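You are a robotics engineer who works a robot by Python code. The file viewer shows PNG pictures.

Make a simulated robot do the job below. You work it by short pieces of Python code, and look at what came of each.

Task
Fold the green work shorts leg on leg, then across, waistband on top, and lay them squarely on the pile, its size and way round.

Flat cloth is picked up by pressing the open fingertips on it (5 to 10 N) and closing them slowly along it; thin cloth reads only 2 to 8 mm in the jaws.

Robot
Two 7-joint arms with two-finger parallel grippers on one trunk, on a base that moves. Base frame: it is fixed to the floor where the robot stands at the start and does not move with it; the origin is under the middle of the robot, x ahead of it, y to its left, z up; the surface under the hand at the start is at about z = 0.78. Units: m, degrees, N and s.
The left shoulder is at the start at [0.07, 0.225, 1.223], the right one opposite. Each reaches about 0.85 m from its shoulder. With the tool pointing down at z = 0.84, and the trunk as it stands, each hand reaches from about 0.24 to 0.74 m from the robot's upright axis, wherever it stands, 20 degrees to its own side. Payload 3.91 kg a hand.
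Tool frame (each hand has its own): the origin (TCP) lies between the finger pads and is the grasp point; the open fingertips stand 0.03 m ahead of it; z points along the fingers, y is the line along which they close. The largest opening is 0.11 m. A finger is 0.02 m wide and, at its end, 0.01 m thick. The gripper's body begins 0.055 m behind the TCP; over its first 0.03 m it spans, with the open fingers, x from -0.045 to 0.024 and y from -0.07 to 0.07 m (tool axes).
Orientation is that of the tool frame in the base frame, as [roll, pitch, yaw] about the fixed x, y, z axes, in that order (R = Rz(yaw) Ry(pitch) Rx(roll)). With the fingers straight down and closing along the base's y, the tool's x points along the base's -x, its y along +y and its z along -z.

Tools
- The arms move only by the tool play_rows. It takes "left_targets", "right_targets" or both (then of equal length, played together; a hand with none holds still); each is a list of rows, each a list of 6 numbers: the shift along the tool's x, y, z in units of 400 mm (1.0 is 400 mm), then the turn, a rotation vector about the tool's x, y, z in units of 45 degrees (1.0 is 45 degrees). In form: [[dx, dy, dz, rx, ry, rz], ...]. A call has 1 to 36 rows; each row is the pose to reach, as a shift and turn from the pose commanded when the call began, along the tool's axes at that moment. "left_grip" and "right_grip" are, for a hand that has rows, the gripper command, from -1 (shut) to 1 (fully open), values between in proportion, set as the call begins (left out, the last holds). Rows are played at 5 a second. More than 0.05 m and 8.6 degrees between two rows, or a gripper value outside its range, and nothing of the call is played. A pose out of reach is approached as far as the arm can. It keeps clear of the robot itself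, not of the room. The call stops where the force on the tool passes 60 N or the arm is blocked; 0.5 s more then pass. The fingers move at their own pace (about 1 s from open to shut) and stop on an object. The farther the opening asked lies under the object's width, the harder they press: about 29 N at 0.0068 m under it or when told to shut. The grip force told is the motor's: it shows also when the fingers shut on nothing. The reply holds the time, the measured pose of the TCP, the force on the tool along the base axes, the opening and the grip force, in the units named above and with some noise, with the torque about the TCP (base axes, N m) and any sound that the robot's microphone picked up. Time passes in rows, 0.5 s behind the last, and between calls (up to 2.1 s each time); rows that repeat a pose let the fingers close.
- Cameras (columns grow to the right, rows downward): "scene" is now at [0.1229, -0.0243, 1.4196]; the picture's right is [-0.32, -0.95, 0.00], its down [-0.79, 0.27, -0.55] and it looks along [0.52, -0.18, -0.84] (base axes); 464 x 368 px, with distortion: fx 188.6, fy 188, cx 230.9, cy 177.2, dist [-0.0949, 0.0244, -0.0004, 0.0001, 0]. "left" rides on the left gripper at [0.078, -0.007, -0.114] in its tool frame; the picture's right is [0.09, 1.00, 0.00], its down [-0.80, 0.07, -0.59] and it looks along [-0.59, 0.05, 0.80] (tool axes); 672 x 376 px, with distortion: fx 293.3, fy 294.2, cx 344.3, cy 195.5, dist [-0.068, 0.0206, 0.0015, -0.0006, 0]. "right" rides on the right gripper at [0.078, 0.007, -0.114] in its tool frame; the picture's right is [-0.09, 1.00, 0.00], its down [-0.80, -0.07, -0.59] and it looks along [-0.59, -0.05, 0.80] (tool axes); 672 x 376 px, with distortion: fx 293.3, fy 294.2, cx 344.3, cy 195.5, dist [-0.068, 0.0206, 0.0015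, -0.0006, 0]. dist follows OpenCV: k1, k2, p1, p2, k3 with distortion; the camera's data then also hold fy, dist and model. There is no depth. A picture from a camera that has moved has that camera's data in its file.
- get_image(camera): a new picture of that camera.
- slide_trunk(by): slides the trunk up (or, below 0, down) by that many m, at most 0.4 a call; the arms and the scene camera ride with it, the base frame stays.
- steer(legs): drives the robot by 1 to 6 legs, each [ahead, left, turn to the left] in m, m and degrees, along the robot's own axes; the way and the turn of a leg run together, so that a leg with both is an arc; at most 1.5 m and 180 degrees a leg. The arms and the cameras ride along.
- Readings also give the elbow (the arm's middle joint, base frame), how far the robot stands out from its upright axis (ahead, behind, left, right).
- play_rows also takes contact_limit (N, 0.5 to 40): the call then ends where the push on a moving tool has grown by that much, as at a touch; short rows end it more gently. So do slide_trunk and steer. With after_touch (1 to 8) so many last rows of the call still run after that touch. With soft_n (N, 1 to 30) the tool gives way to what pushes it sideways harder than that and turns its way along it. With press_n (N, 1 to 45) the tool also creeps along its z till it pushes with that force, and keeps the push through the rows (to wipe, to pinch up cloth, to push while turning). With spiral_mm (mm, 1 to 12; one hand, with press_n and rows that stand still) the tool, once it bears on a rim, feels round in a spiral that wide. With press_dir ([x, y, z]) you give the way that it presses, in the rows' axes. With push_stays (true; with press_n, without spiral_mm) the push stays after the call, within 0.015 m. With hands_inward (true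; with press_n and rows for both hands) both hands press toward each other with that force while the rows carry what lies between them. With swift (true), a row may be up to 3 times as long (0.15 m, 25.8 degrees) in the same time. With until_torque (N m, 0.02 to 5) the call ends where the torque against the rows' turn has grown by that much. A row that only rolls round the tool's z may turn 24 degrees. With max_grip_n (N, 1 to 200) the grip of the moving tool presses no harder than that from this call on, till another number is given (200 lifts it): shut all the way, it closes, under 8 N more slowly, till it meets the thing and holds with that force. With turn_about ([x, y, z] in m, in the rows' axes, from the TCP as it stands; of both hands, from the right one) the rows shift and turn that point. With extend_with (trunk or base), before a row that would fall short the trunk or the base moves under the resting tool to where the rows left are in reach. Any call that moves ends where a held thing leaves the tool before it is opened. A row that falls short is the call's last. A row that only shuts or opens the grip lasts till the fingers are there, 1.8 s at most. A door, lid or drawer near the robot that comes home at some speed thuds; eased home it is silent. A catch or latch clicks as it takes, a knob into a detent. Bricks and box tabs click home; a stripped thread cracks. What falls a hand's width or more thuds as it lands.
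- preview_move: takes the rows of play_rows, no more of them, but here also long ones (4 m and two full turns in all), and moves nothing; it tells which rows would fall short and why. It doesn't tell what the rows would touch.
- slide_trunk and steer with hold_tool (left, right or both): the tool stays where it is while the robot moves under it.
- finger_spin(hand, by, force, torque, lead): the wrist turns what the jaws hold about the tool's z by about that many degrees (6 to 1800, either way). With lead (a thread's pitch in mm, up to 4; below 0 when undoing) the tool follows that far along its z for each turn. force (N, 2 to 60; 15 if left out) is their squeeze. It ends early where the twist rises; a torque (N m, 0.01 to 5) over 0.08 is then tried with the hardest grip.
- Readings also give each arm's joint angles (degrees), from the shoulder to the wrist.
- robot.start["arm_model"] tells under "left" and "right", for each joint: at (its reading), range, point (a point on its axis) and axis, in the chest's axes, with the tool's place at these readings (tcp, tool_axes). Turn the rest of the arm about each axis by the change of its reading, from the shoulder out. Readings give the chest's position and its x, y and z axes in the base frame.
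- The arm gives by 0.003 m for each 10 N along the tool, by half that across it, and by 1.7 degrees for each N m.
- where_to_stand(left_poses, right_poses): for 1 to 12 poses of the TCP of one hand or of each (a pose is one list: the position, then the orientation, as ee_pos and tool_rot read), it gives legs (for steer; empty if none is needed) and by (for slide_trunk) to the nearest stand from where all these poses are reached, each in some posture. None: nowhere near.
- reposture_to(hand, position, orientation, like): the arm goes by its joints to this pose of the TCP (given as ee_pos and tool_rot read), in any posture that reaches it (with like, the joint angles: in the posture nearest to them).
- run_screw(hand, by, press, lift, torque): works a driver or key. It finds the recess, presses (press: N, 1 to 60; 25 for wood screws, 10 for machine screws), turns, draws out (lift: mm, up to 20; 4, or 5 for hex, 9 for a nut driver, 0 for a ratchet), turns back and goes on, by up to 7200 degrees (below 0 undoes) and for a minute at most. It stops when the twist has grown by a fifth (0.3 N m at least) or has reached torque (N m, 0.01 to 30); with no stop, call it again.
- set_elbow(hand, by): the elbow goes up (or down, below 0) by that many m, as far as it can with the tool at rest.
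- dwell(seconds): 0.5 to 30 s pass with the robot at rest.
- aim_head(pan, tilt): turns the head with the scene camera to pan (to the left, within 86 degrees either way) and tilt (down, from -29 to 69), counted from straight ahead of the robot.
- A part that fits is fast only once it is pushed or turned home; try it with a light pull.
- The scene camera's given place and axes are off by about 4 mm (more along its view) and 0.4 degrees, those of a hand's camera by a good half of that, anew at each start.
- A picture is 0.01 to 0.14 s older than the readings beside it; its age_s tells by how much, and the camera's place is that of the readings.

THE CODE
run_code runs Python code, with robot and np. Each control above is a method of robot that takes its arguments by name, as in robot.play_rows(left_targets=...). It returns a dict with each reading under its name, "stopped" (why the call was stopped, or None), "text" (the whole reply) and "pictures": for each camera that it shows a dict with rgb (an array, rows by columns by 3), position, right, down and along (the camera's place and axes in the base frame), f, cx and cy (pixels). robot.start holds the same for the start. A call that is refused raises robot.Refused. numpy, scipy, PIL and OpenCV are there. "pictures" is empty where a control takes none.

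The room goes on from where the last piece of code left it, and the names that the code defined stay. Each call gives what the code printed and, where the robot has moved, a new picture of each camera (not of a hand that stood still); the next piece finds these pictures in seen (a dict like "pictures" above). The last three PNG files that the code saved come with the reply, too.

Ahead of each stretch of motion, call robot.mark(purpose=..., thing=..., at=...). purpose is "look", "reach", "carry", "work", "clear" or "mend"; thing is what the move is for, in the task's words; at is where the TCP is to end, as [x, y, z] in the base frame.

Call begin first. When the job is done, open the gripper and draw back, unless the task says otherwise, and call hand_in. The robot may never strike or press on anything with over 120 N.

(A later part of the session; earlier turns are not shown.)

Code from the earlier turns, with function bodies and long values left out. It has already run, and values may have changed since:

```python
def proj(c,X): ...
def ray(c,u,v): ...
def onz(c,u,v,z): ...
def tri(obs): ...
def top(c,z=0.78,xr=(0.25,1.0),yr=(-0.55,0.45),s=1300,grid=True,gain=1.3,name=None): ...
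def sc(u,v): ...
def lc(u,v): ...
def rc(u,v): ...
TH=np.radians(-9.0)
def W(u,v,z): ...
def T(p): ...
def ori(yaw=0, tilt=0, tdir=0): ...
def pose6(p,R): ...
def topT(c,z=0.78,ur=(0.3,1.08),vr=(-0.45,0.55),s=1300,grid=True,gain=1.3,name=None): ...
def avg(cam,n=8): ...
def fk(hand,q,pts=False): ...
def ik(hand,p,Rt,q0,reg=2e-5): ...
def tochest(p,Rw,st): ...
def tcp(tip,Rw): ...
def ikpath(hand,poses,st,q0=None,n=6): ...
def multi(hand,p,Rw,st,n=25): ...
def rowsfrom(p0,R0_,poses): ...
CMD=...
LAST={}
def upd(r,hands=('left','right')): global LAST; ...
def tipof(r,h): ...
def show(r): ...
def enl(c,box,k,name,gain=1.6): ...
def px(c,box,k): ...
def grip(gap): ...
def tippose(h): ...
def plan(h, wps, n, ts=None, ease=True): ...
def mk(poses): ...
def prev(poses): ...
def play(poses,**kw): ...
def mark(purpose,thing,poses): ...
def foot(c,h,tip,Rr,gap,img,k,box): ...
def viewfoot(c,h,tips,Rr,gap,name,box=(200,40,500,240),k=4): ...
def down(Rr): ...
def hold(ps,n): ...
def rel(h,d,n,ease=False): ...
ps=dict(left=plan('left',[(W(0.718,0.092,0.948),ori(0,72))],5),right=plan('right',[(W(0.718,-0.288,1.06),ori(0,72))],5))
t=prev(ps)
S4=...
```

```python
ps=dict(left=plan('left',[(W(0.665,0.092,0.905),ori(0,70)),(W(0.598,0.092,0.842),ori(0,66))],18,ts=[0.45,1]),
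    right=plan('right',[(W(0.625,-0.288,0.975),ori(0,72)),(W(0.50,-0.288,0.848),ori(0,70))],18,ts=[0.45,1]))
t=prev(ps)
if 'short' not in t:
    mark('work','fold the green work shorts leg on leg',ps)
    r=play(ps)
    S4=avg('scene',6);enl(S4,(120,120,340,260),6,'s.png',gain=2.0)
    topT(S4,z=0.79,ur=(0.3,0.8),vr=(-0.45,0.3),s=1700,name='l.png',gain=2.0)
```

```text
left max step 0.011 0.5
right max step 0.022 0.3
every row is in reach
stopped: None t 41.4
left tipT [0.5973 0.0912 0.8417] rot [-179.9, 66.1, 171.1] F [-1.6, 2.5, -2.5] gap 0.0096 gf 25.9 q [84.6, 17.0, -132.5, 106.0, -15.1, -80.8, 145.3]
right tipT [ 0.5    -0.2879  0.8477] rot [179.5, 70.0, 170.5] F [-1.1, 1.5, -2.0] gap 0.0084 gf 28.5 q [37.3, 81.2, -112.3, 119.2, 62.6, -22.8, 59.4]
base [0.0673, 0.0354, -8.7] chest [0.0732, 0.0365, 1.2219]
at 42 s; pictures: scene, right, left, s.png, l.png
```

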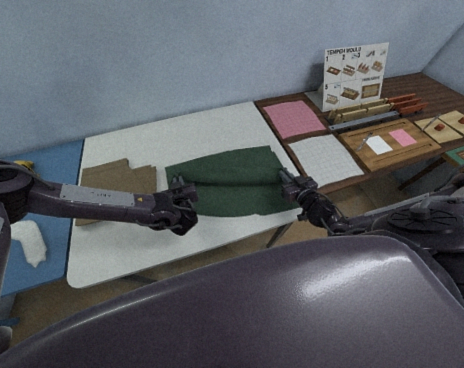

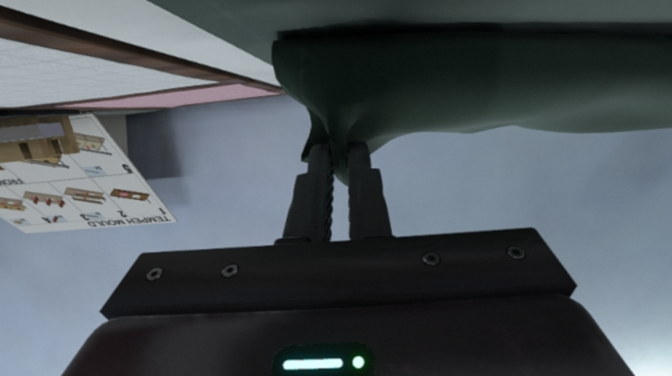

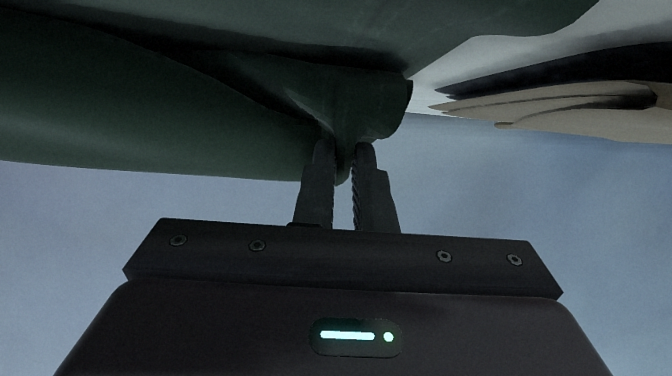

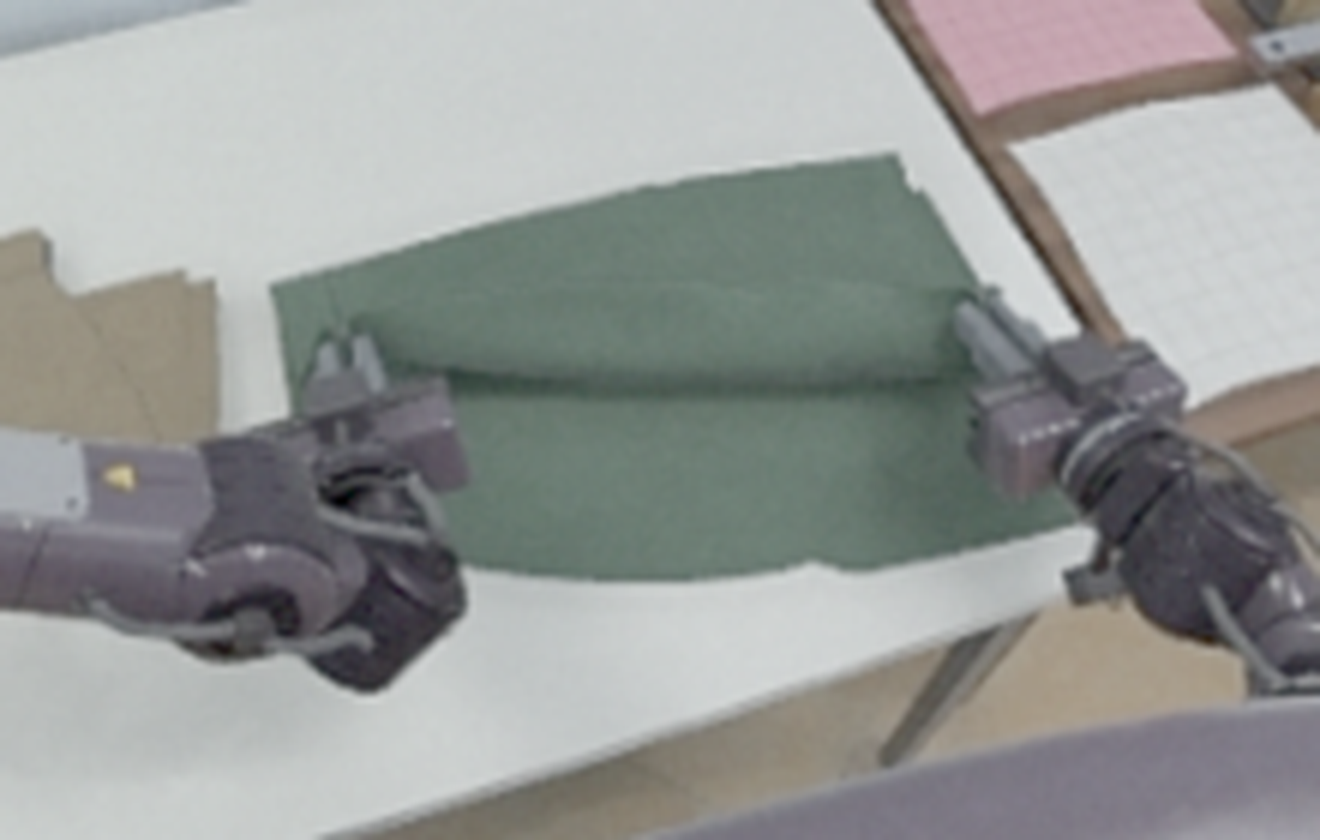

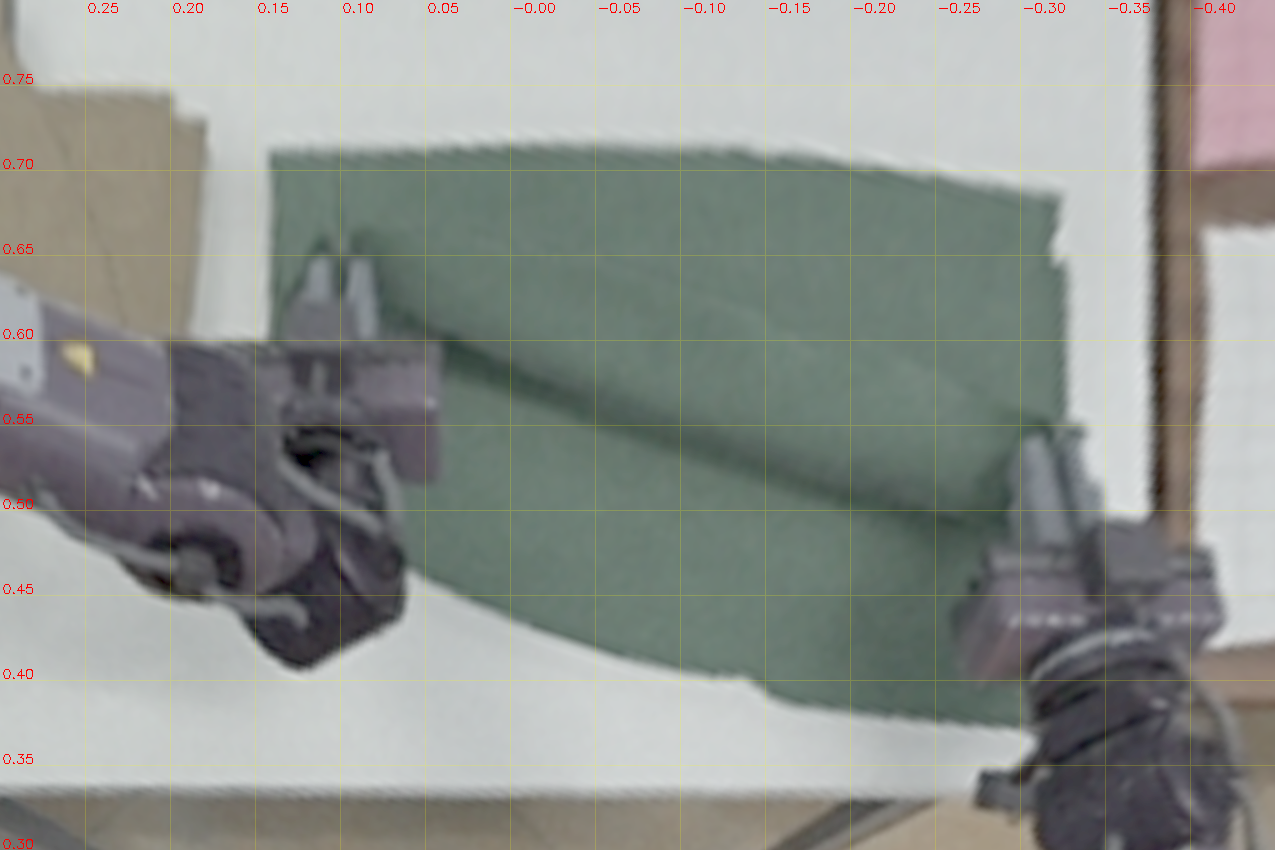

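```python
ps=dict(left=plan('left',[(W(0.575,0.094,0.842),ori(0,69))],5),right=plan('right',[(W(0.468,-0.293,0.848),ori(0,76))],5))
t=prev(ps)
if 'short' not in t:
    mark('work','fold the green work shorts leg on leg',ps)
    r=play(ps)
    S4=avg('scene',6);enl(S4,(120,120,340,260),6,'s.png',gain=2.0)
    topT(S4,z=0.79,ur=(0.3,0.8),vr=(-0.45,0.3),s=1700,name='l.png',gain=2.0)
```

```text
left max step 0.006 0.7
right max step 0.009 1.5
every row is in reach
stopped: None t 43.2
left tipT [0.5758 0.0937 0.8427] rot [179.8, 68.9, 170.9] F [-2.1, 0.9, -3.2] gap 0.01 gf 26.7 q [84.8, 14.4, -136.5, 108.1, -13.1, -86.8, 147.7]
right tipT [ 0.4685 -0.2926  0.8481] rot [-178.4, 75.8, 172.5] F [-0.4, 3.7, -3.6] gap 0.0084 gf 28.7 q [32.7, 77.3, -117.4, 116.0, 77.4, -16.6, 55.1]
base [0.0673, 0.0354, -8.7] chest [0.073, 0.0363, 1.2228]
at 43 s; pictures: scene, right, left, s.png, l.png
```

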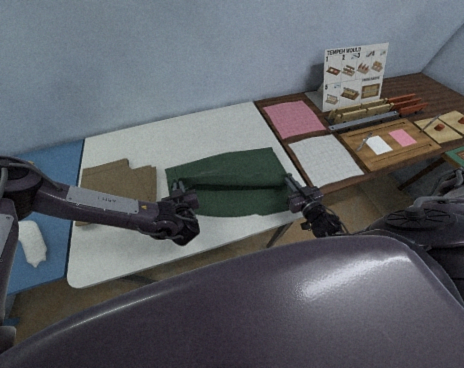

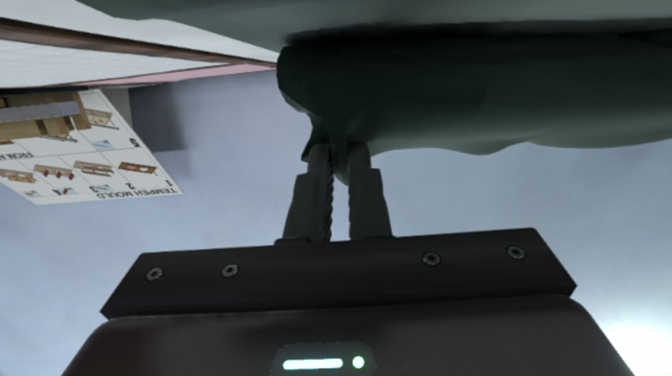

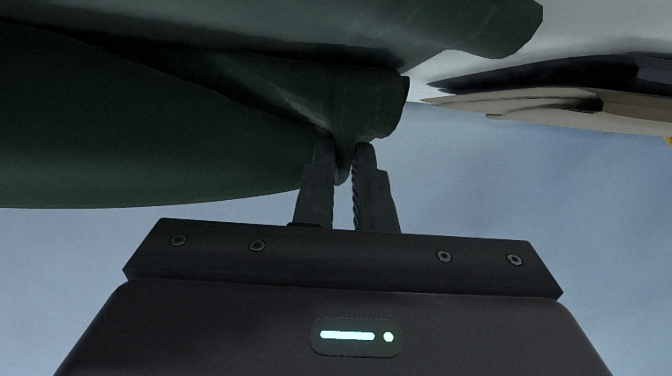

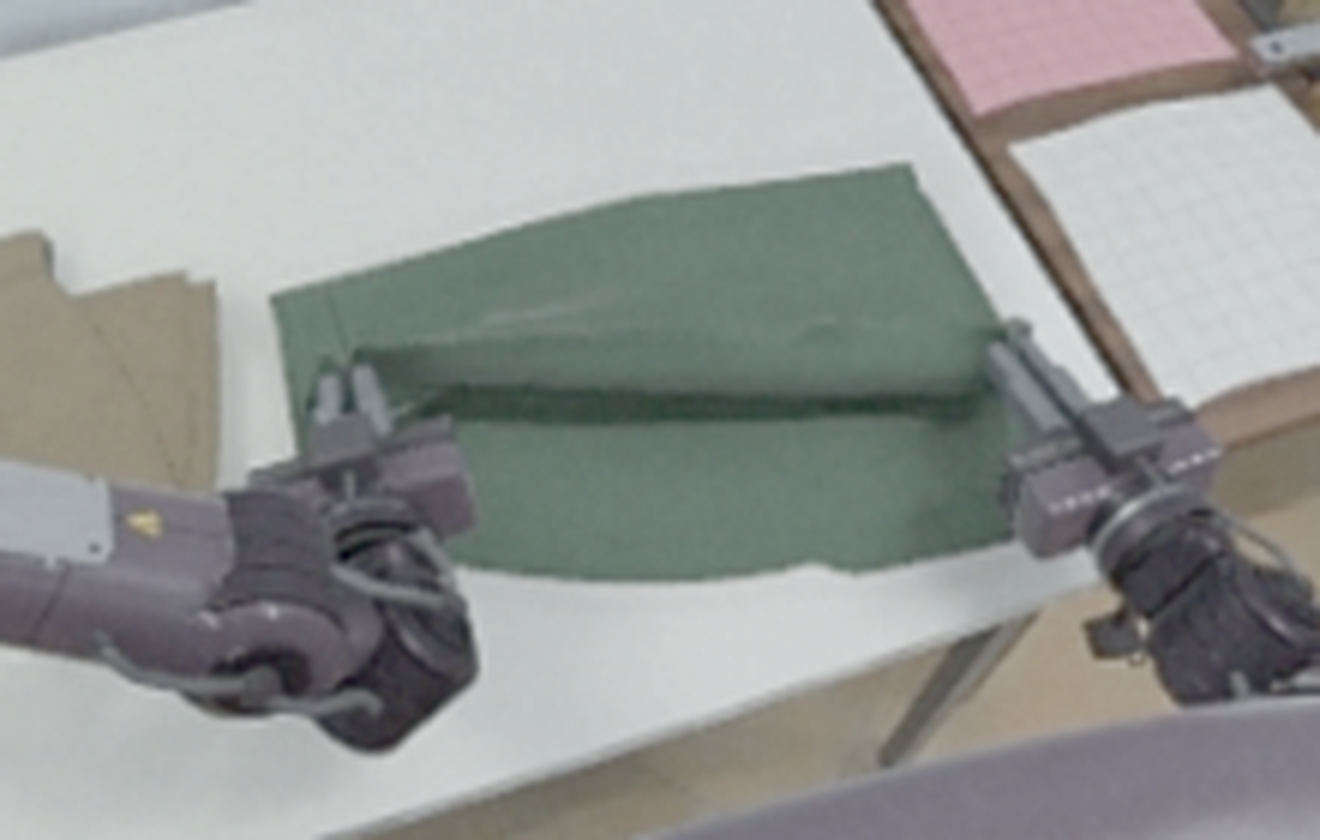

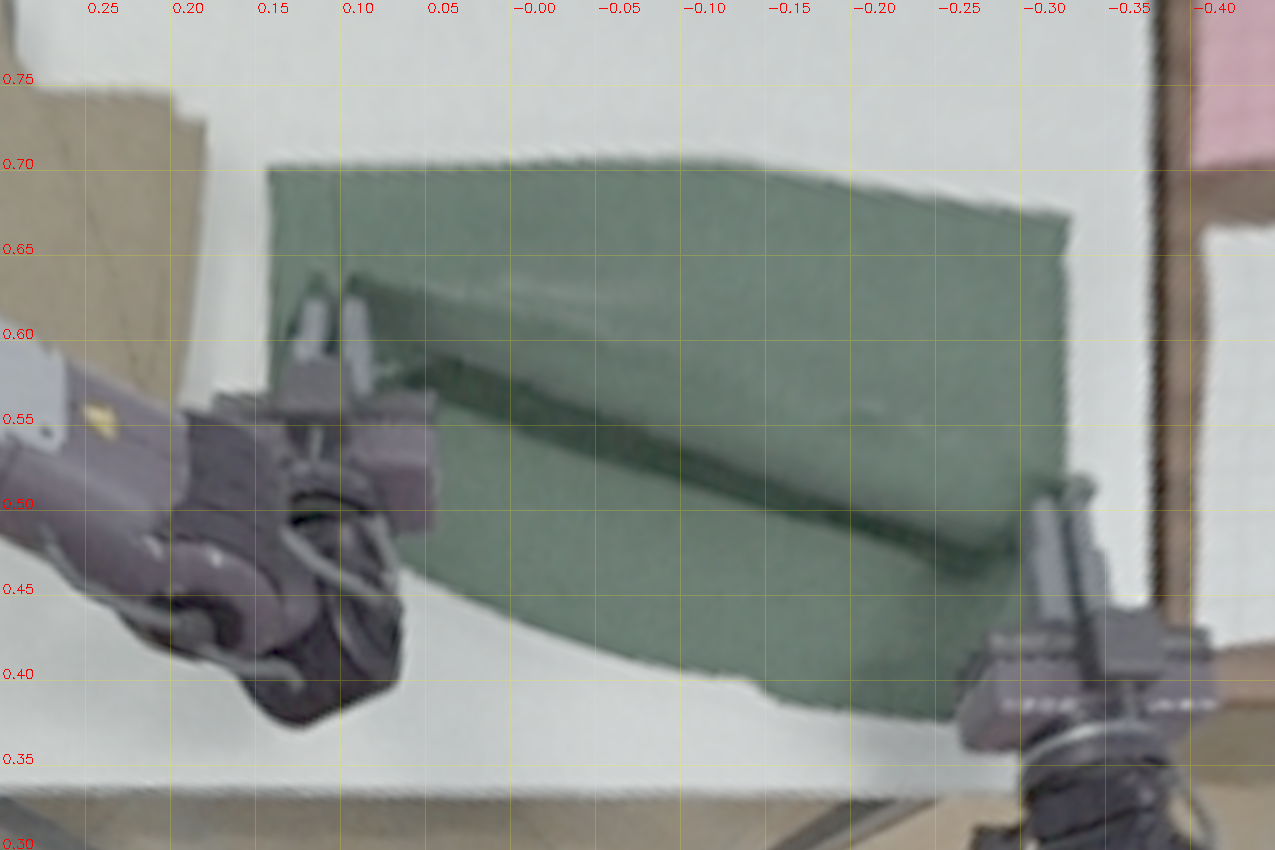

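```python
ps=dict(left=plan('left',[(W(0.568,0.094,0.842),ori(0,69))],3),right=plan('right',[(W(0.453,-0.294,0.848),ori(0,75))],3))
t=prev(ps)
if 'short' not in t:
    mark('work','fold the green work shorts leg on leg',ps)
    r=play(ps)
    a,b=tippose('left'),tippose('right')
    ps=dict(left=[CMD['left']]*3+plan('left',[(W(0.545,0.10,0.87),ori(-3,62)),(W(0.54,0.11,0.95),ori(-8,40))],9,ts=[0.4,1]),
            right=[CMD['right']]*3+plan('right',[(W(0.44,-0.297,0.875),ori(0,66)),(W(0.47,-0.30,0.95),ori(0,40))],9,ts=[0.4,1]))
    t=prev(ps)
    if 'short' not in t:
        mark('clear','let go of the folded leg of the green work shorts',ps)
        r=play(ps,left_grip=grip(0.05),right_grip=grip(0.05))
    S4=avg('scene',6);enl(S4,(120,120,340,260),6,'s.png',gain=2.0)
    topT(S4,z=0.79,ur=(0.3,0.8),vr=(-0.45,0.3),s=1700,name='l.png',gain=2.0)
```

```text
left max step 0.003 0.1
right max step 0.006 0.4
every row is in reach
stopped: None t 44.3
left tipT [0.5674 0.0937 0.8415] rot [179.8, 68.9, 170.9] F [-3.8, 2.7, -4.5] gap 0.01 gf 26.1 q [84.4, 14.2, -136.8, 108.9, -12.8, -88.0, 147.8]
right tipT [ 0.4533 -0.2937  0.8481] rot [-179.9, 75.3, 171.3] F [0.4, 3.2, -2.1] gap 0.0084 gf 28.3 q [31.1, 78.3, -118.3, 117.1, 78.8, -15.1, 54.8]
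base [0.0673, 0.0354, -8.7] chest [0.073, 0.0365, 1.2228]
left max step 0.02 5.4
right max step 0.021 6.2
every row is in reach
stopped: None t 48.0
left tipT [0.5406 0.1108 0.9496] rot [173.6, 39.4, 160.3] F [-2.4, 2.1, -3.3] gap 0.05 gf 0.1 q [11.1, 16.9, -33.2, 128.0, -27.8, -95.3, 56.2]
right tipT [ 0.4696 -0.301   0.9498] rot [179.7, 39.8, 170.5] F [-1.2, 0.2, -1.0] gap 0.0504 gf 0.1 q [50.7, 112.5, -71.4, 143.1, -30.8, -24.6, 112.3]
base [0.0673, 0.0354, -8.7] chest [0.0723, 0.0363, 1.2231]
at 48 s; pictures: scene, right, left, s.png, l.png
```

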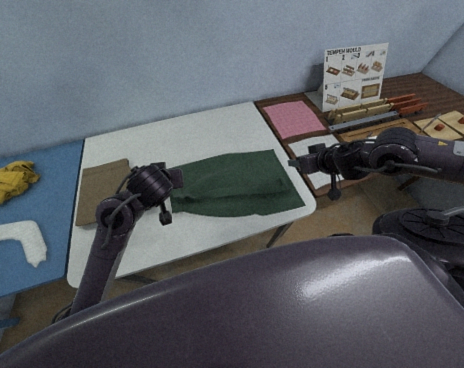

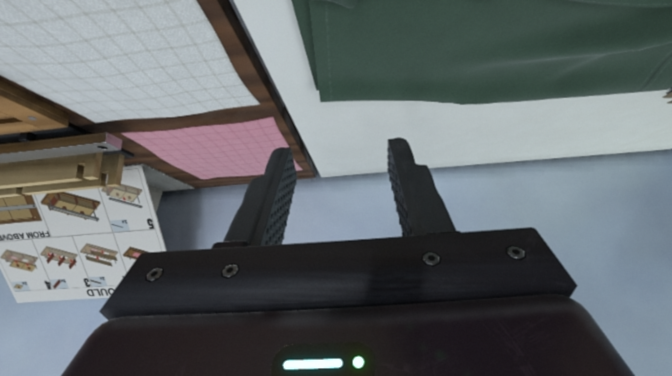

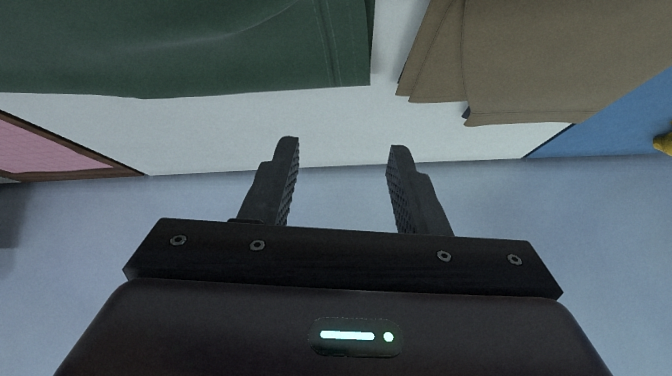

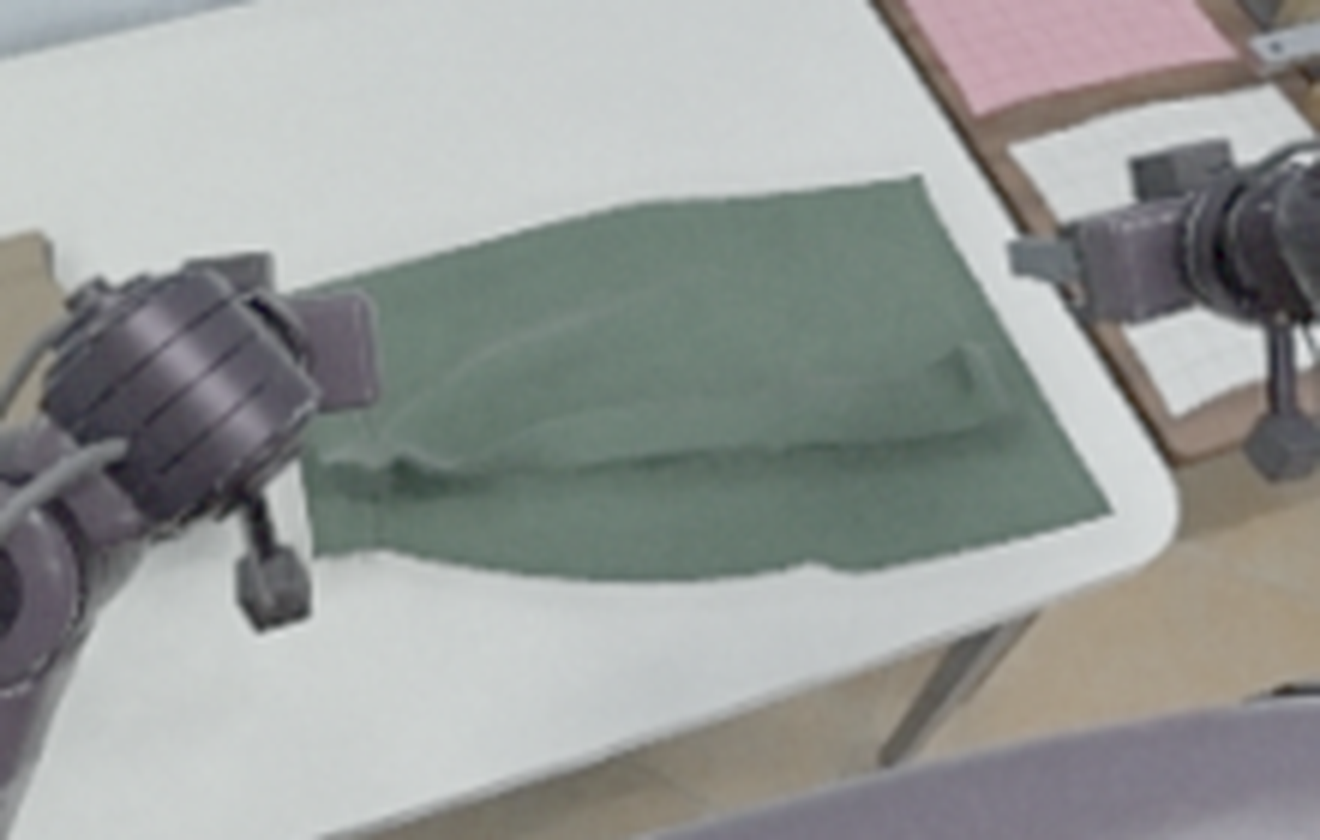

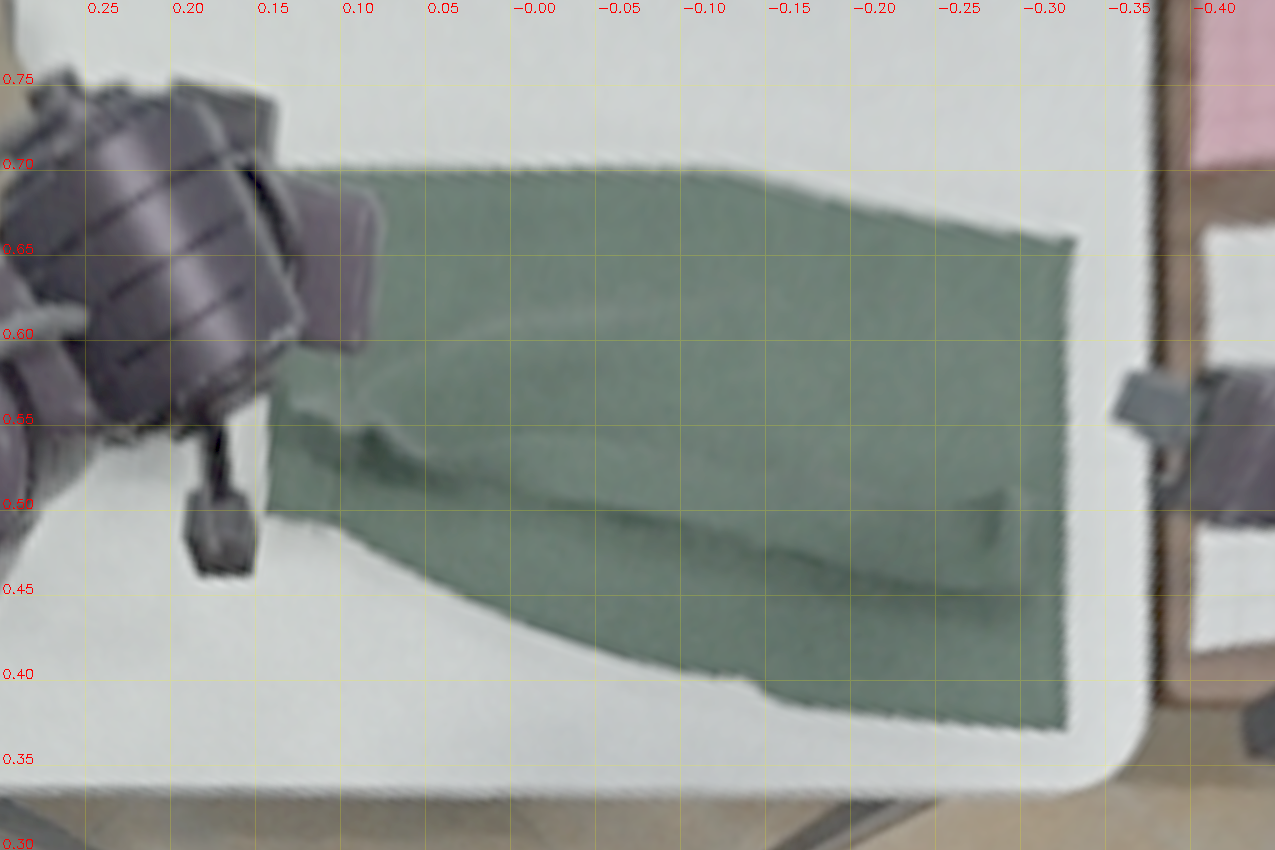

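```python
def stand():
    x,y,h=LAST['robot x, y, heading'];b=T([x,y,0]);return (b[0],b[1],h-np.degrees(TH),0.0)
print(stand(),T(LAST['left_elbow']),T(LAST['right_elbow']))
for tip in (W(0.61,0.02,0.87),W(0.39,0.02,0.79)):
    print('left',T(tip))
    for q,e in multi('left',tcp(tip,ori(180)),ori(180),stand(),14): print(q.round(0),e.round(2))
ps=dict(left=plan('left',[(W(0.58,0.09,0.96),ori(-60,20)),(W(0.60,0.05,0.93),ori(-120,5)),(W(0.61,0.02,0.87),ori(-180))],28,ts=[0.36,0.68,1]),
        right=plan('right',[(W(0.54,-0.26,0.93),ori(0,20)),(W(0.58,-0.22,0.87),ori(0))],28))
prev(ps)
```

```text
(np.float64(0.0609336452596286), np.float64(0.04549220675427541), np.float64(0.3000000000000007), 0.0) [0.20446028 0.35130984 0.942     ] [ 0.06270871 -0.45985173  1.29      ]
left [0.61 0.02 0.87]
[  36.  -14.  -31.   70.   24. -109. -170.] [ 0.25  0.14 -0.22]
[  40.  -13.  -40.   65.   50. -112.  170.] [ 0.27  0.15 -0.21]
[ 87.  -3. -98.  51. -82.   2. -35.] [ 0.36  0.19 -0.02]
[  94.   -5. -112.   56.  -73.   16.  -28.] [0.36 0.18 0.01]
[ 111.  -14. -145.   68.  -37.   39.    0.] [0.34 0.14 0.09]
left [0.39 0.02 0.79]
[   8.    7.  -58.  107.   34. -109. -155.] [ 0.12  0.24 -0.3 ]
[  86.    5. -113.  103.  -68.   -9.    6.] [ 0.36  0.23 -0.03]
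[ 100.   -4. -128.  105.  -50.    1.   15.] [0.36 0.19 0.04]
left max step 0.009 8.8
right max step 0.008 1.8
left hand would fall short: row 6, 7, 8, 9, 10, 11, 12, 13, 14, 15, 16, 17, 18, 19, 20, 21, 22, 23, 24, 25, 26, 27, 28 (row 6: the arm would meet the robot's body; short by 0.008 m and 7.0 degrees; another posture of the arm reaches the last pose; with extend_with the robot looks for a place from which the rows are in reach)
at 48 s; pictures: scene
```

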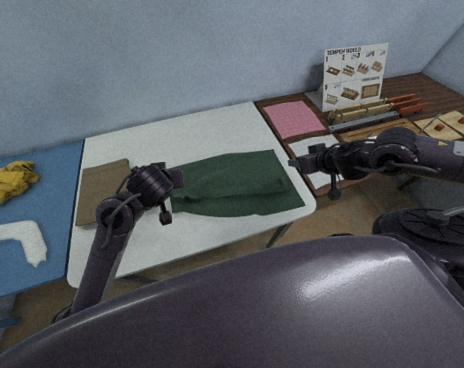

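```python
Rl=ori(180);p=tcp(W(0.585,0.03,0.885),Rl)
q1,e=ik('left',*tochest(p,Rl,stand()),np.array([102,-5,-125,65,-55,25,-15.]));print(q1.round(0),e)
q0=np.array(LAST['left_joint angles']);b=stand()
for s in np.linspace(0,1,9):
    a,Rm=fk('left',q0+(q1-q0)*s);print((a+0.03*Rm[:,2]+[b[0],b[1],1.2225]).round(3),Rm[:,2].round(2))
```

```text
[ 106.   -3. -125.   73.  -60.   25.  -13.] 1.813151166806134e-06
[0.533 0.108 0.952] [ 0.65 -0.01 -0.76]
[ 0.547 -0.011  0.979] [ 0.7  -0.3  -0.65]
[ 0.524 -0.114  0.991] [ 0.61 -0.55 -0.57]
[ 0.483 -0.184  0.977] [ 0.44 -0.69 -0.57]
[ 0.447 -0.211  0.936] [ 0.25 -0.72 -0.65]
[ 0.438 -0.193  0.885] [ 0.1  -0.62 -0.78]
[ 0.463 -0.138  0.847] [ 0.02 -0.43 -0.9 ]
[ 0.516 -0.059  0.843] [-0.01 -0.2  -0.98]
[0.581 0.027 0.885] [-0.  0. -1.]
at 48 s; pictures: none, as the robot has not moved
```

```python
V1=[(W(0.60,0.10,0.95),ori(-40,25,-20)),(W(0.61,0.07,0.93),ori(-110,15,-30)),(W(0.585,0.03,0.885),ori(-180))]
V2=[(W(0.58,0.10,0.93),ori(-50,35,-30)),(W(0.60,0.07,0.91),ori(-115,20,-40)),(W(0.585,0.03,0.885),ori(-180))]
V3=[(W(0.62,0.12,0.92),ori(-15,20,0)),(W(0.62,0.09,0.90),ori(-95,10,0)),(W(0.585,0.03,0.885),ori(-180))]
V4=[(W(0.56,0.16,0.90),ori(-30,20,-10)),(W(0.58,0.12,0.89),ori(-105,10,-20)),(W(0.585,0.03,0.885),ori(-180))]
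for Vv in (V1,V2,V3,V4):
    prev(dict(left=plan('left',Vv,32,ts=[0.27,0.63,1])))
```

```text
left max step 0.008 7.8
left hand would fall short: row 7, 8, 9, 10, 11, 12, 13, 14, 15, 16, 17, 18, 19, 20, 21, 22, 23, 24, 25, 26, 27, 28, 29, 30, 31, 32 (row 7: the arm would meet the robot's body; short by 0.008 m and 4.0 degrees; another posture of the arm reaches the last pose; with extend_with the robot looks for a place from which the rows are in reach)
left max step 0.005 7.3
every row is in reach
left max step 0.011 9.0
left hand would fall short: row 9, 10, 11, 12, 13, 14, 15, 16, 17, 18, 19, 20, 21, 22, 23, 24, 25, 26, 27, 28, 29, 30, 31, 32 (row 9: the arm would meet the robot's body; short by 0.004 m and 1.0 degrees; another posture of the arm reaches the last pose; with extend_with the robot looks for a place from which the rows are in reach)
left max step 0.009 8.4
left hand would fall short: row 7, 8, 9, 10, 11, 12, 13, 14, 15, 16, 17, 18, 19, 20, 21, 22, 23, 24, 25, 26, 27, 28, 29, 30, 31, 32 (row 7: the arm would meet the robot's body; short by 0.004 m and 2.0 degrees; another posture of the arm reaches the last pose; with extend_with the robot looks for a place from which the rows are in reach)
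at 48 s; pictures: scene
```

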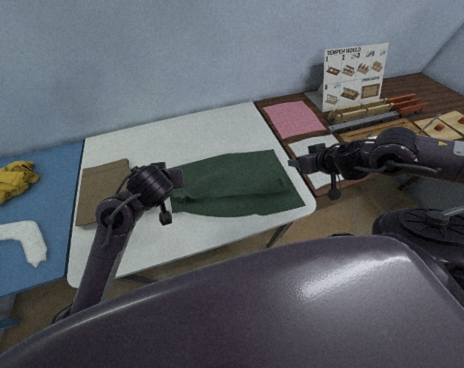

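```python
pl=plan('left',V2,32,ts=[0.27,0.63,1])
ext=[(tcp(W(0.585,0.03,0.885),ori(a)),ori(a)) for a in (-220,-260)]
rows=rowsfrom(*CMD['left'],pl+ext)
print(robot.preview_move(left_targets=rows)['text'])
print(np.round(rows[-5:],2))
```

```text
left hand would fall short: row 33, 34 (row 33: the arm would meet the robot's body; short by 0.0 m and 227.0 degrees; another posture of the arm reaches the last pose; with extend_with the robot looks for a place from which the rows are in reach)
[[-0.07 -0.18  0.21  1.24 -0.07  3.46]
 [-0.06 -0.19  0.21  1.27 -0.07  3.53]
 [-0.06 -0.19  0.21  1.3  -0.08  3.59]
 [-0.06 -0.19  0.21 -1.08  0.47 -3.13]
 [-0.06 -0.19  0.21 -0.74  0.71 -2.3 ]]
at 48 s; pictures: scene
```

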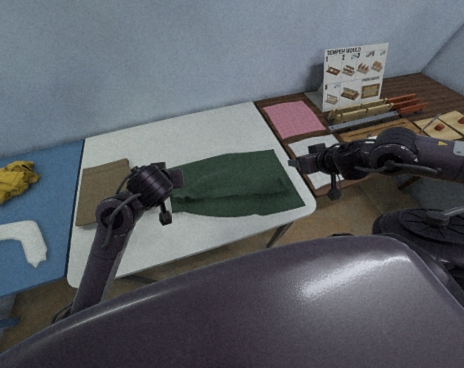

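```python
def rowsfrom(p0,R0_,poses):
    out=[];last=np.zeros(3)
    for p,Rr in poses:
        v=(R0_.inv()*Rr).as_rotvec();n=np.linalg.norm(v)
        if n>1e-6:
            v2=v*(n-2*np.pi)/n
            if np.linalg.norm(v2-last)<np.linalg.norm(v-last): v=v2
        last=v
        out.append(list(map(float,np.r_[R0_.inv().apply(p-p0)/0.4,np.degrees(v)/45])))
    return out
ext=[(tcp(W(0.585,0.03,0.885),ori(a)),ori(a)) for a in (-200,-220,-240)]
print(robot.preview_move(left_targets=rowsfrom(*CMD['left'],pl+ext))['text'])
```

```text
left hand would fall short: row 33, 34, 35 (row 33: the arm would meet the robot's body; short by 0.0 m and 13.0 degrees; another posture of the arm reaches the last pose; with extend_with the robot looks for a place from which the rows are in reach)
at 48 s; pictures: scene
```

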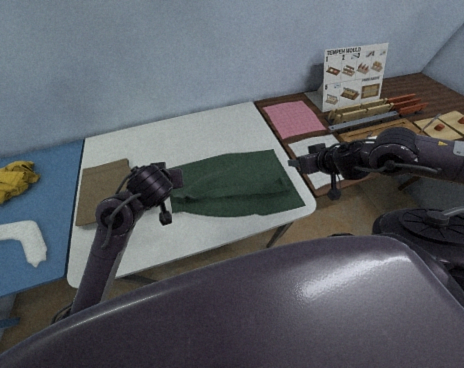

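```python
Rl=ori(180);p=tcp(W(0.575,0.04,0.91),Rl)
robot.mark(purpose='mend',thing='turned-back edge of the green work shorts',at=[float(x) for x in p])
try:
    r=robot.reposture_to(hand='left',position=[float(x) for x in p],orientation=pose6(p,Rl)[3:],like=[106,-3,-125,73,-60,25,-13]);upd(r);show(r)
except robot.Refused as e: print('refused',e)
```

```text
stopped: None t 51.9
left tipT [0.5752 0.0403 0.9102] rot [180.0, 0.1, -9.1] F [1.5, -2.0, 0.8] gap 0.05 gf 0.1 q [108.9, 2.1, -121.2, 79.6, -63.1, 23.8, -12.2]
right tipT [ 0.4693 -0.3009  0.9496] rot [179.8, 39.8, 170.6] F [-1.2, 0.8, -1.3] gap 0.0504 gf 0.0 q [49.2, 113.0, -70.2, 143.4, -30.3, -24.6, 112.5]
base [0.0673, 0.0354, -8.7] chest [0.0733, 0.0361, 1.2224]
at 52 s; pictures: scene, left
```

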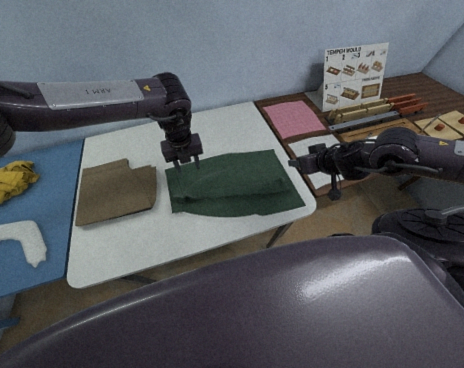

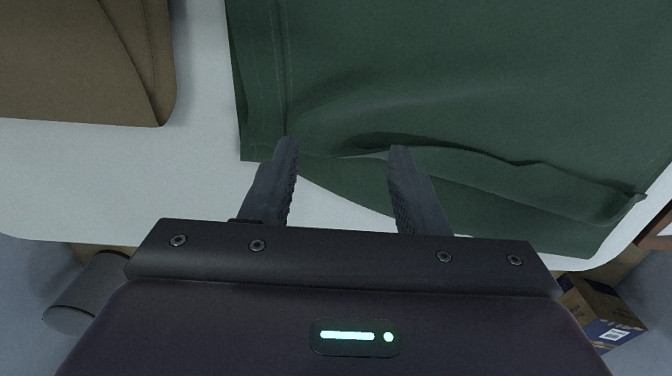

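```python
L5=avg('left',6);S5=avg('scene',6)
enl(L5,(200,60,672,290),3,'l.png',gain=2.2)
enl(L5,(0,190,672,376),2,'r.png',gain=2.0)
for nm,(a,b_) in dict(bin1=(110,258),bin2=(45,315),bin3=(80,335),box1=(575,275),box2=(645,330),box3=(600,350)).items():
    print(nm,[T(onz(L5,a,b_,z)).round(2) for z in (0,0.15,0.3)])
topT(L5,z=0.79,ur=(0.3,0.8),vr=(-0.45,0.3),s=1700,name='s.png',gain=2.2)
```

```text
bin1 [array([-0.66,  1.23,  0.  ]), array([-0.48,  1.06,  0.15]), array([-0.29,  0.9 ,  0.3 ])]
bin2 [array([-1.32,  1.94,  0.  ]), array([-1.04,  1.67,  0.15]), array([-0.76,  1.4 ,  0.3 ])]
bin3 [array([-1.57,  1.82,  0.  ]), array([-1.25,  1.57,  0.15]), array([-0.94,  1.32,  0.3 ])]
box1 [array([-0.58, -1.43,  0.  ]), array([-0.41, -1.22,  0.15]), array([-0.23, -1.01,  0.3 ])]
box2 [array([-1.15, -2.34,  0.  ]), array([-0.9 , -2.  ,  0.15]), array([-0.64, -1.66,  0.3 ])]
box3 [array([-1.47, -2.19,  0.  ]), array([-1.17, -1.87,  0.15]), array([-0.86, -1.55,  0.3 ])]
at 52 s; pictures: l.png, r.png, s.png
```

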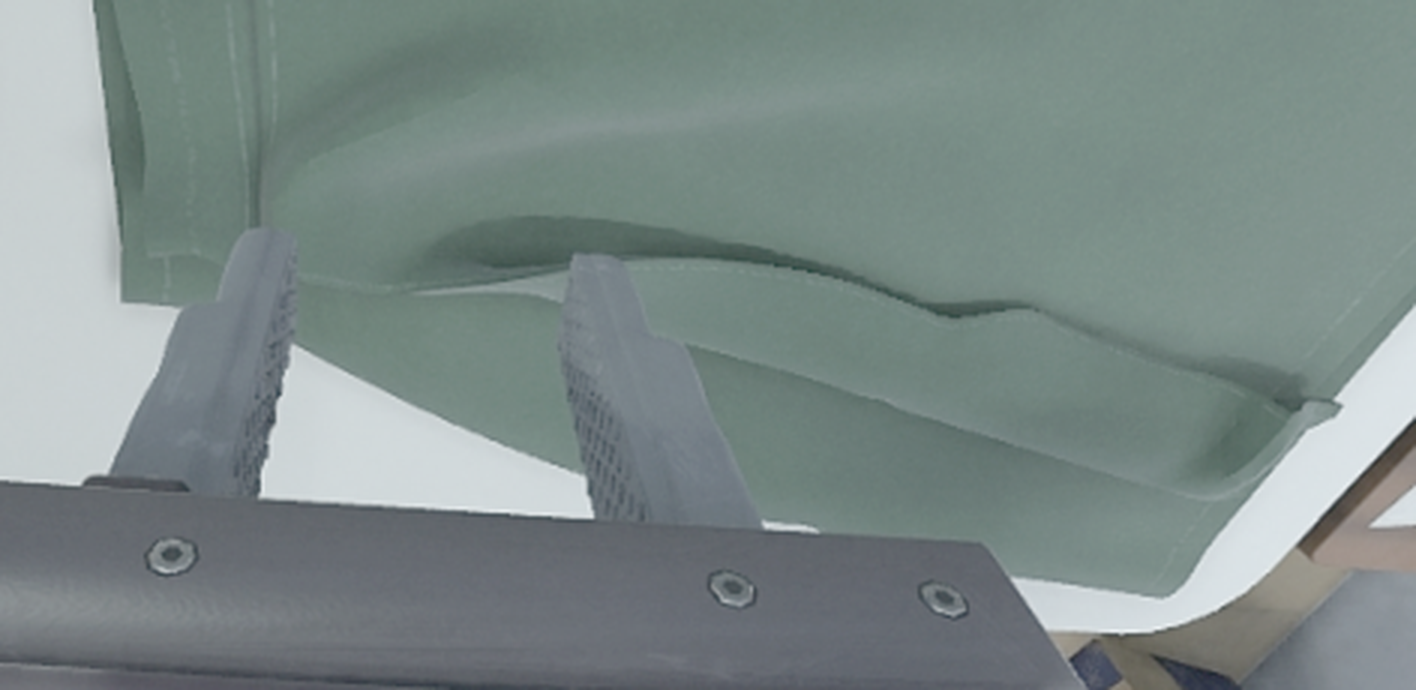

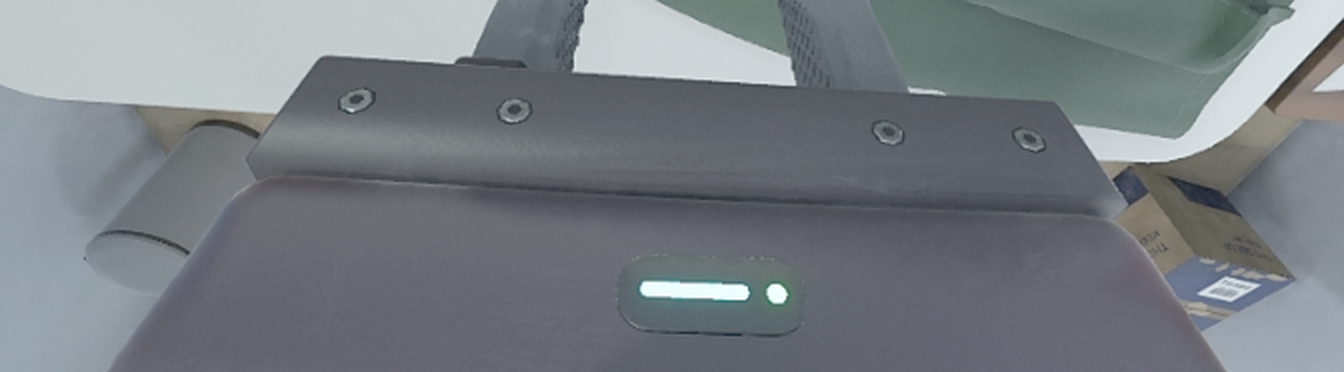

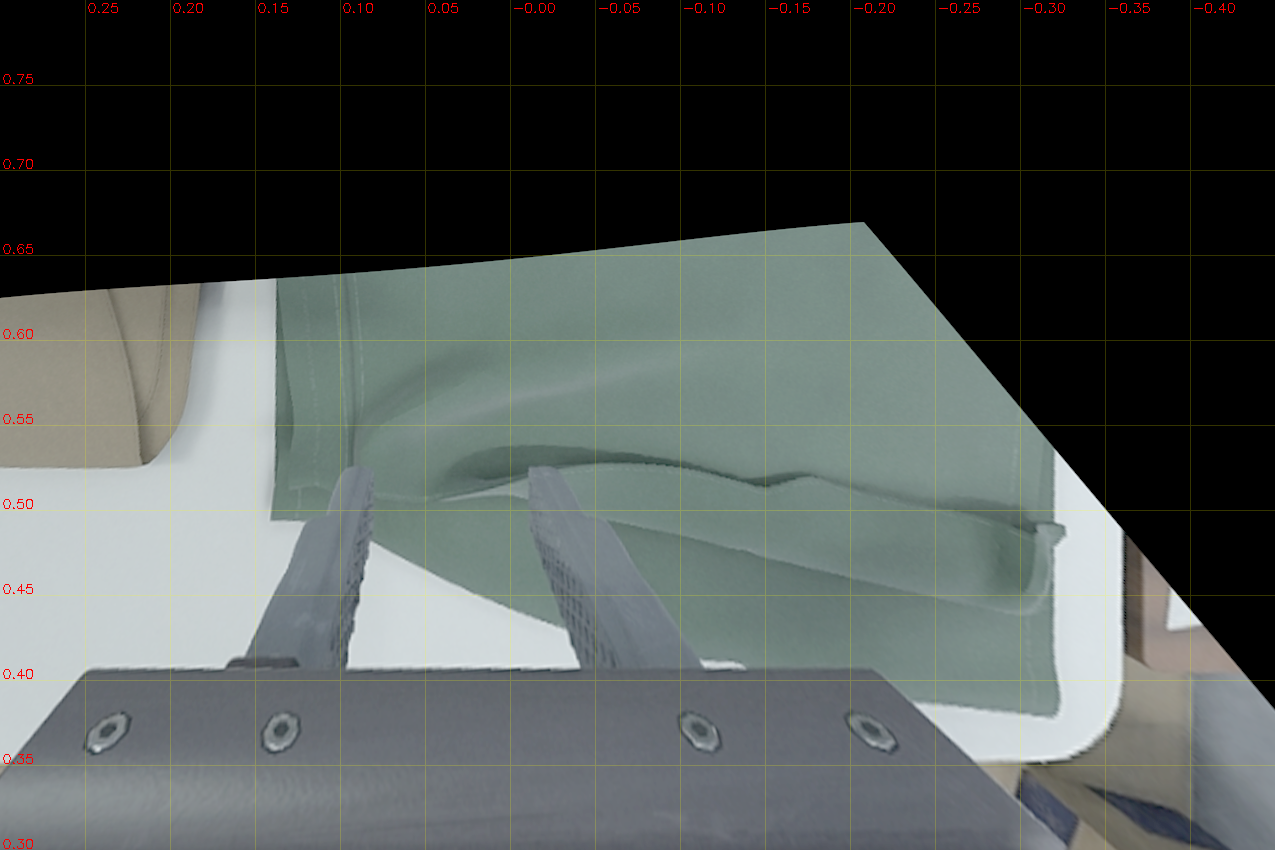

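```python
ps=dict(left=plan('left',[(W(0.605,-0.01,0.85),ori(180)),(W(0.612,-0.02,0.793),ori(180))],12,ts=[0.6,1]),
        right=plan('right',[(W(0.545,-0.245,0.87),ori(0,8)),(W(0.555,-0.235,0.793),ori(0))],12,ts=[0.62,1]))
t=prev(ps)
if 'short' not in t:
    mark('mend','turned-back edge of the green work shorts',ps)
    r=play(ps,left_grip=grip(0.10),right_grip=grip(0.09))
    L6=avg('left',4);R6=avg('right',3)
    enl(L6,(0,0,672,260),2,'l.png',gain=2.2);enl(R6,(0,0,672,260),2,'r.png',gain=2.0)
```

```text
left max step 0.014 0.0
right max step 0.021 5.5
every row is in reach
stopped: None t 55.4
left tipT [ 0.6121 -0.0201  0.7923] rot [-179.9, -0.2, -9.1] F [0.3, 0.5, 0.4] gap 0.1004 gf 0.1 q [86.6, -16.6, -124.1, 42.2, -63.8, 21.1, -25.4]
right tipT [ 0.5555 -0.2347  0.7936] rot [180.0, 0.2, 171.0] F [0.8, 0.5, 0.6] gap 0.0896 gf 0.0 q [74.3, 51.5, -92.4, 88.2, -74.6, -9.6, 125.7]
base [0.0673, 0.0354, -8.7] chest [0.075, 0.0357, 1.2221]
at 56 s; pictures: scene, right, left, l.png, r.png
```

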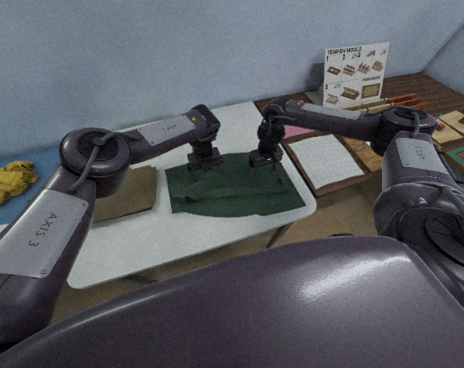

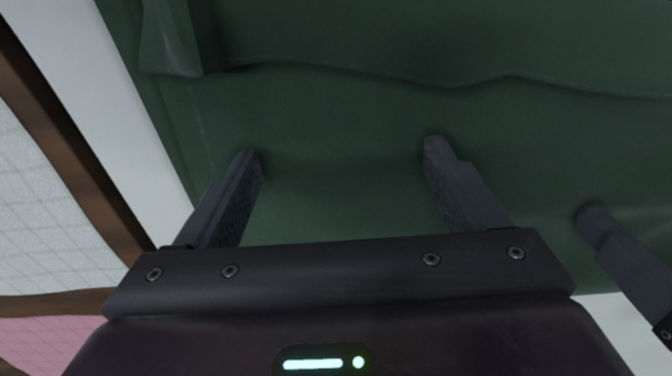

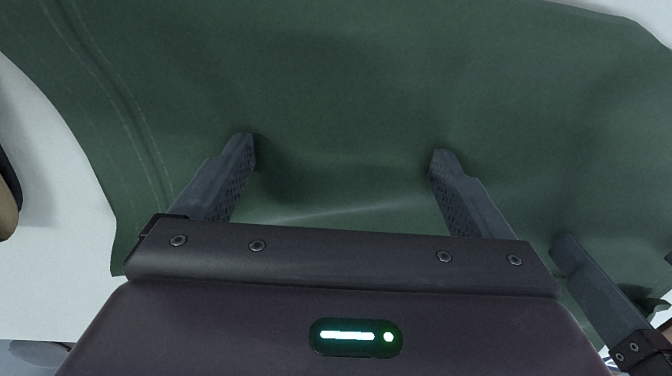

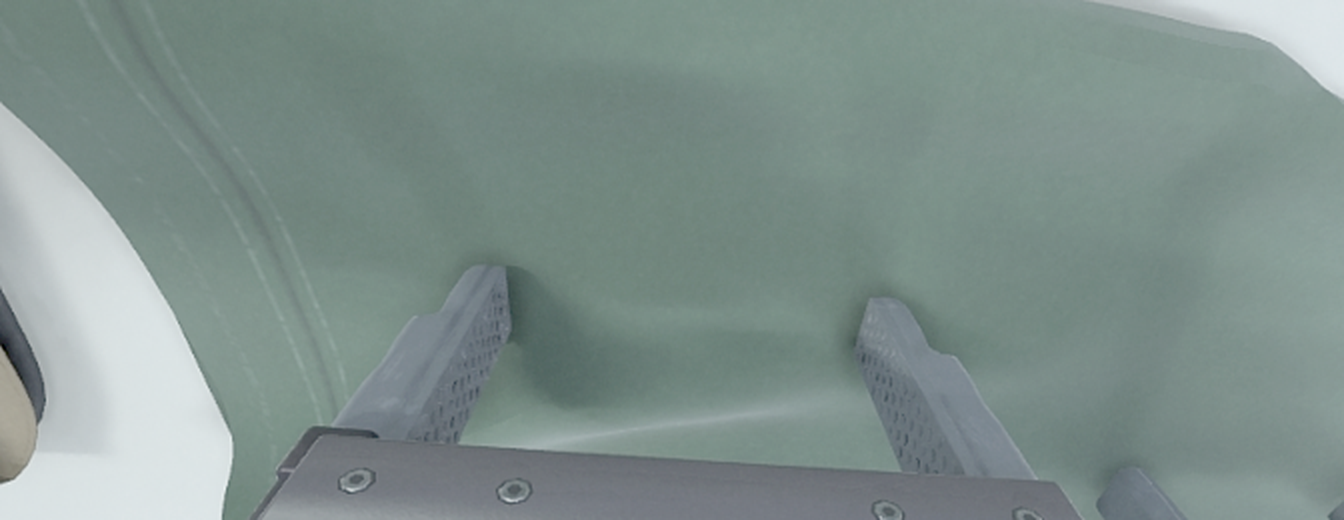

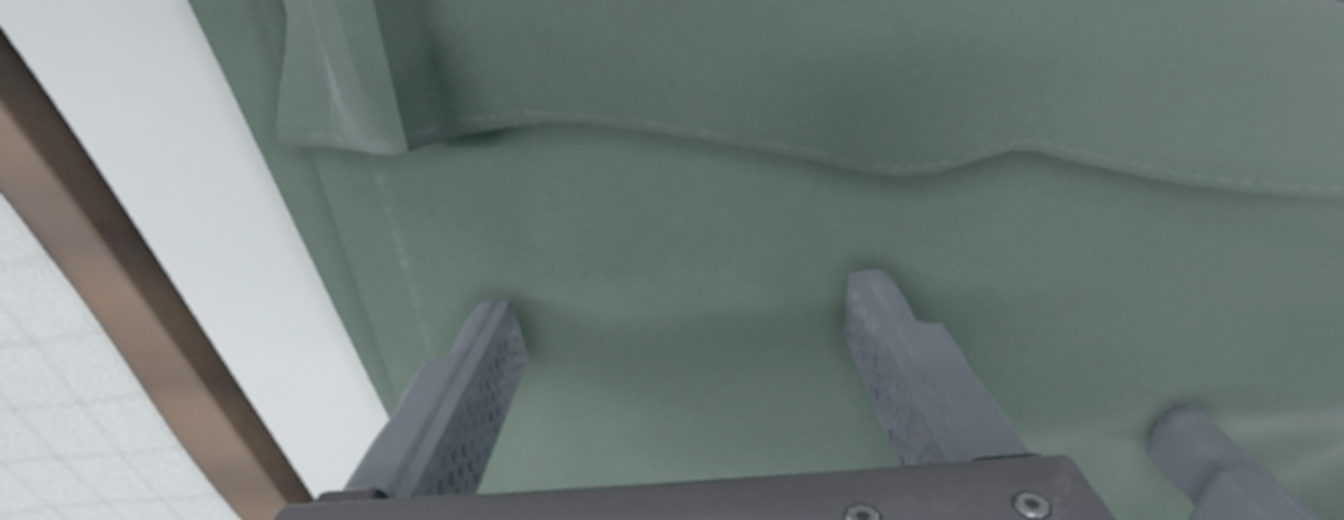

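```python
ps=dict(left=plan('left',[(W(0.505,-0.02,0.794),ori(180))],8),right=plan('right',[(W(0.45,-0.237,0.7935),ori(0))],8))
t=prev(ps)
if 'short' not in t:
    mark('mend','roll the turned-back edge of the green work shorts flat',ps)
    r=play(ps)
    S6=avg('scene',6);enl(S6,(130,120,330,240),6,'s.png',gain=2.0)
    topT(S6,z=0.79,ur=(0.3,0.8),vr=(-0.45,0.3),s=1700,name='l.png',gain=2.0)
```

```text
left max step 0.017 0.0
right max step 0.017 0.0
every row is in reach
stopped: None t 58.1
left tipT [ 0.5048 -0.0203  0.7944] rot [-179.9, 0.1, -8.8] F [0.8, -0.6, 1.4] gap 0.1004 gf 0.0 q [88.7, -4.6, -114.8, 76.1, -65.6, 4.3, -8.0]
right tipT [ 0.4502 -0.2372  0.794 ] rot [180.0, 0.3, 171.1] F [1.9, 1.6, 0.7] gap 0.0896 gf 0.1 q [69.0, 66.3, -91.7, 112.2, -73.2, -15.9, 133.8]
base [0.0673, 0.0354, -8.7] chest [0.0741, 0.0359, 1.2221]
at 58 s; pictures: scene, right, left, s.png, l.png
```

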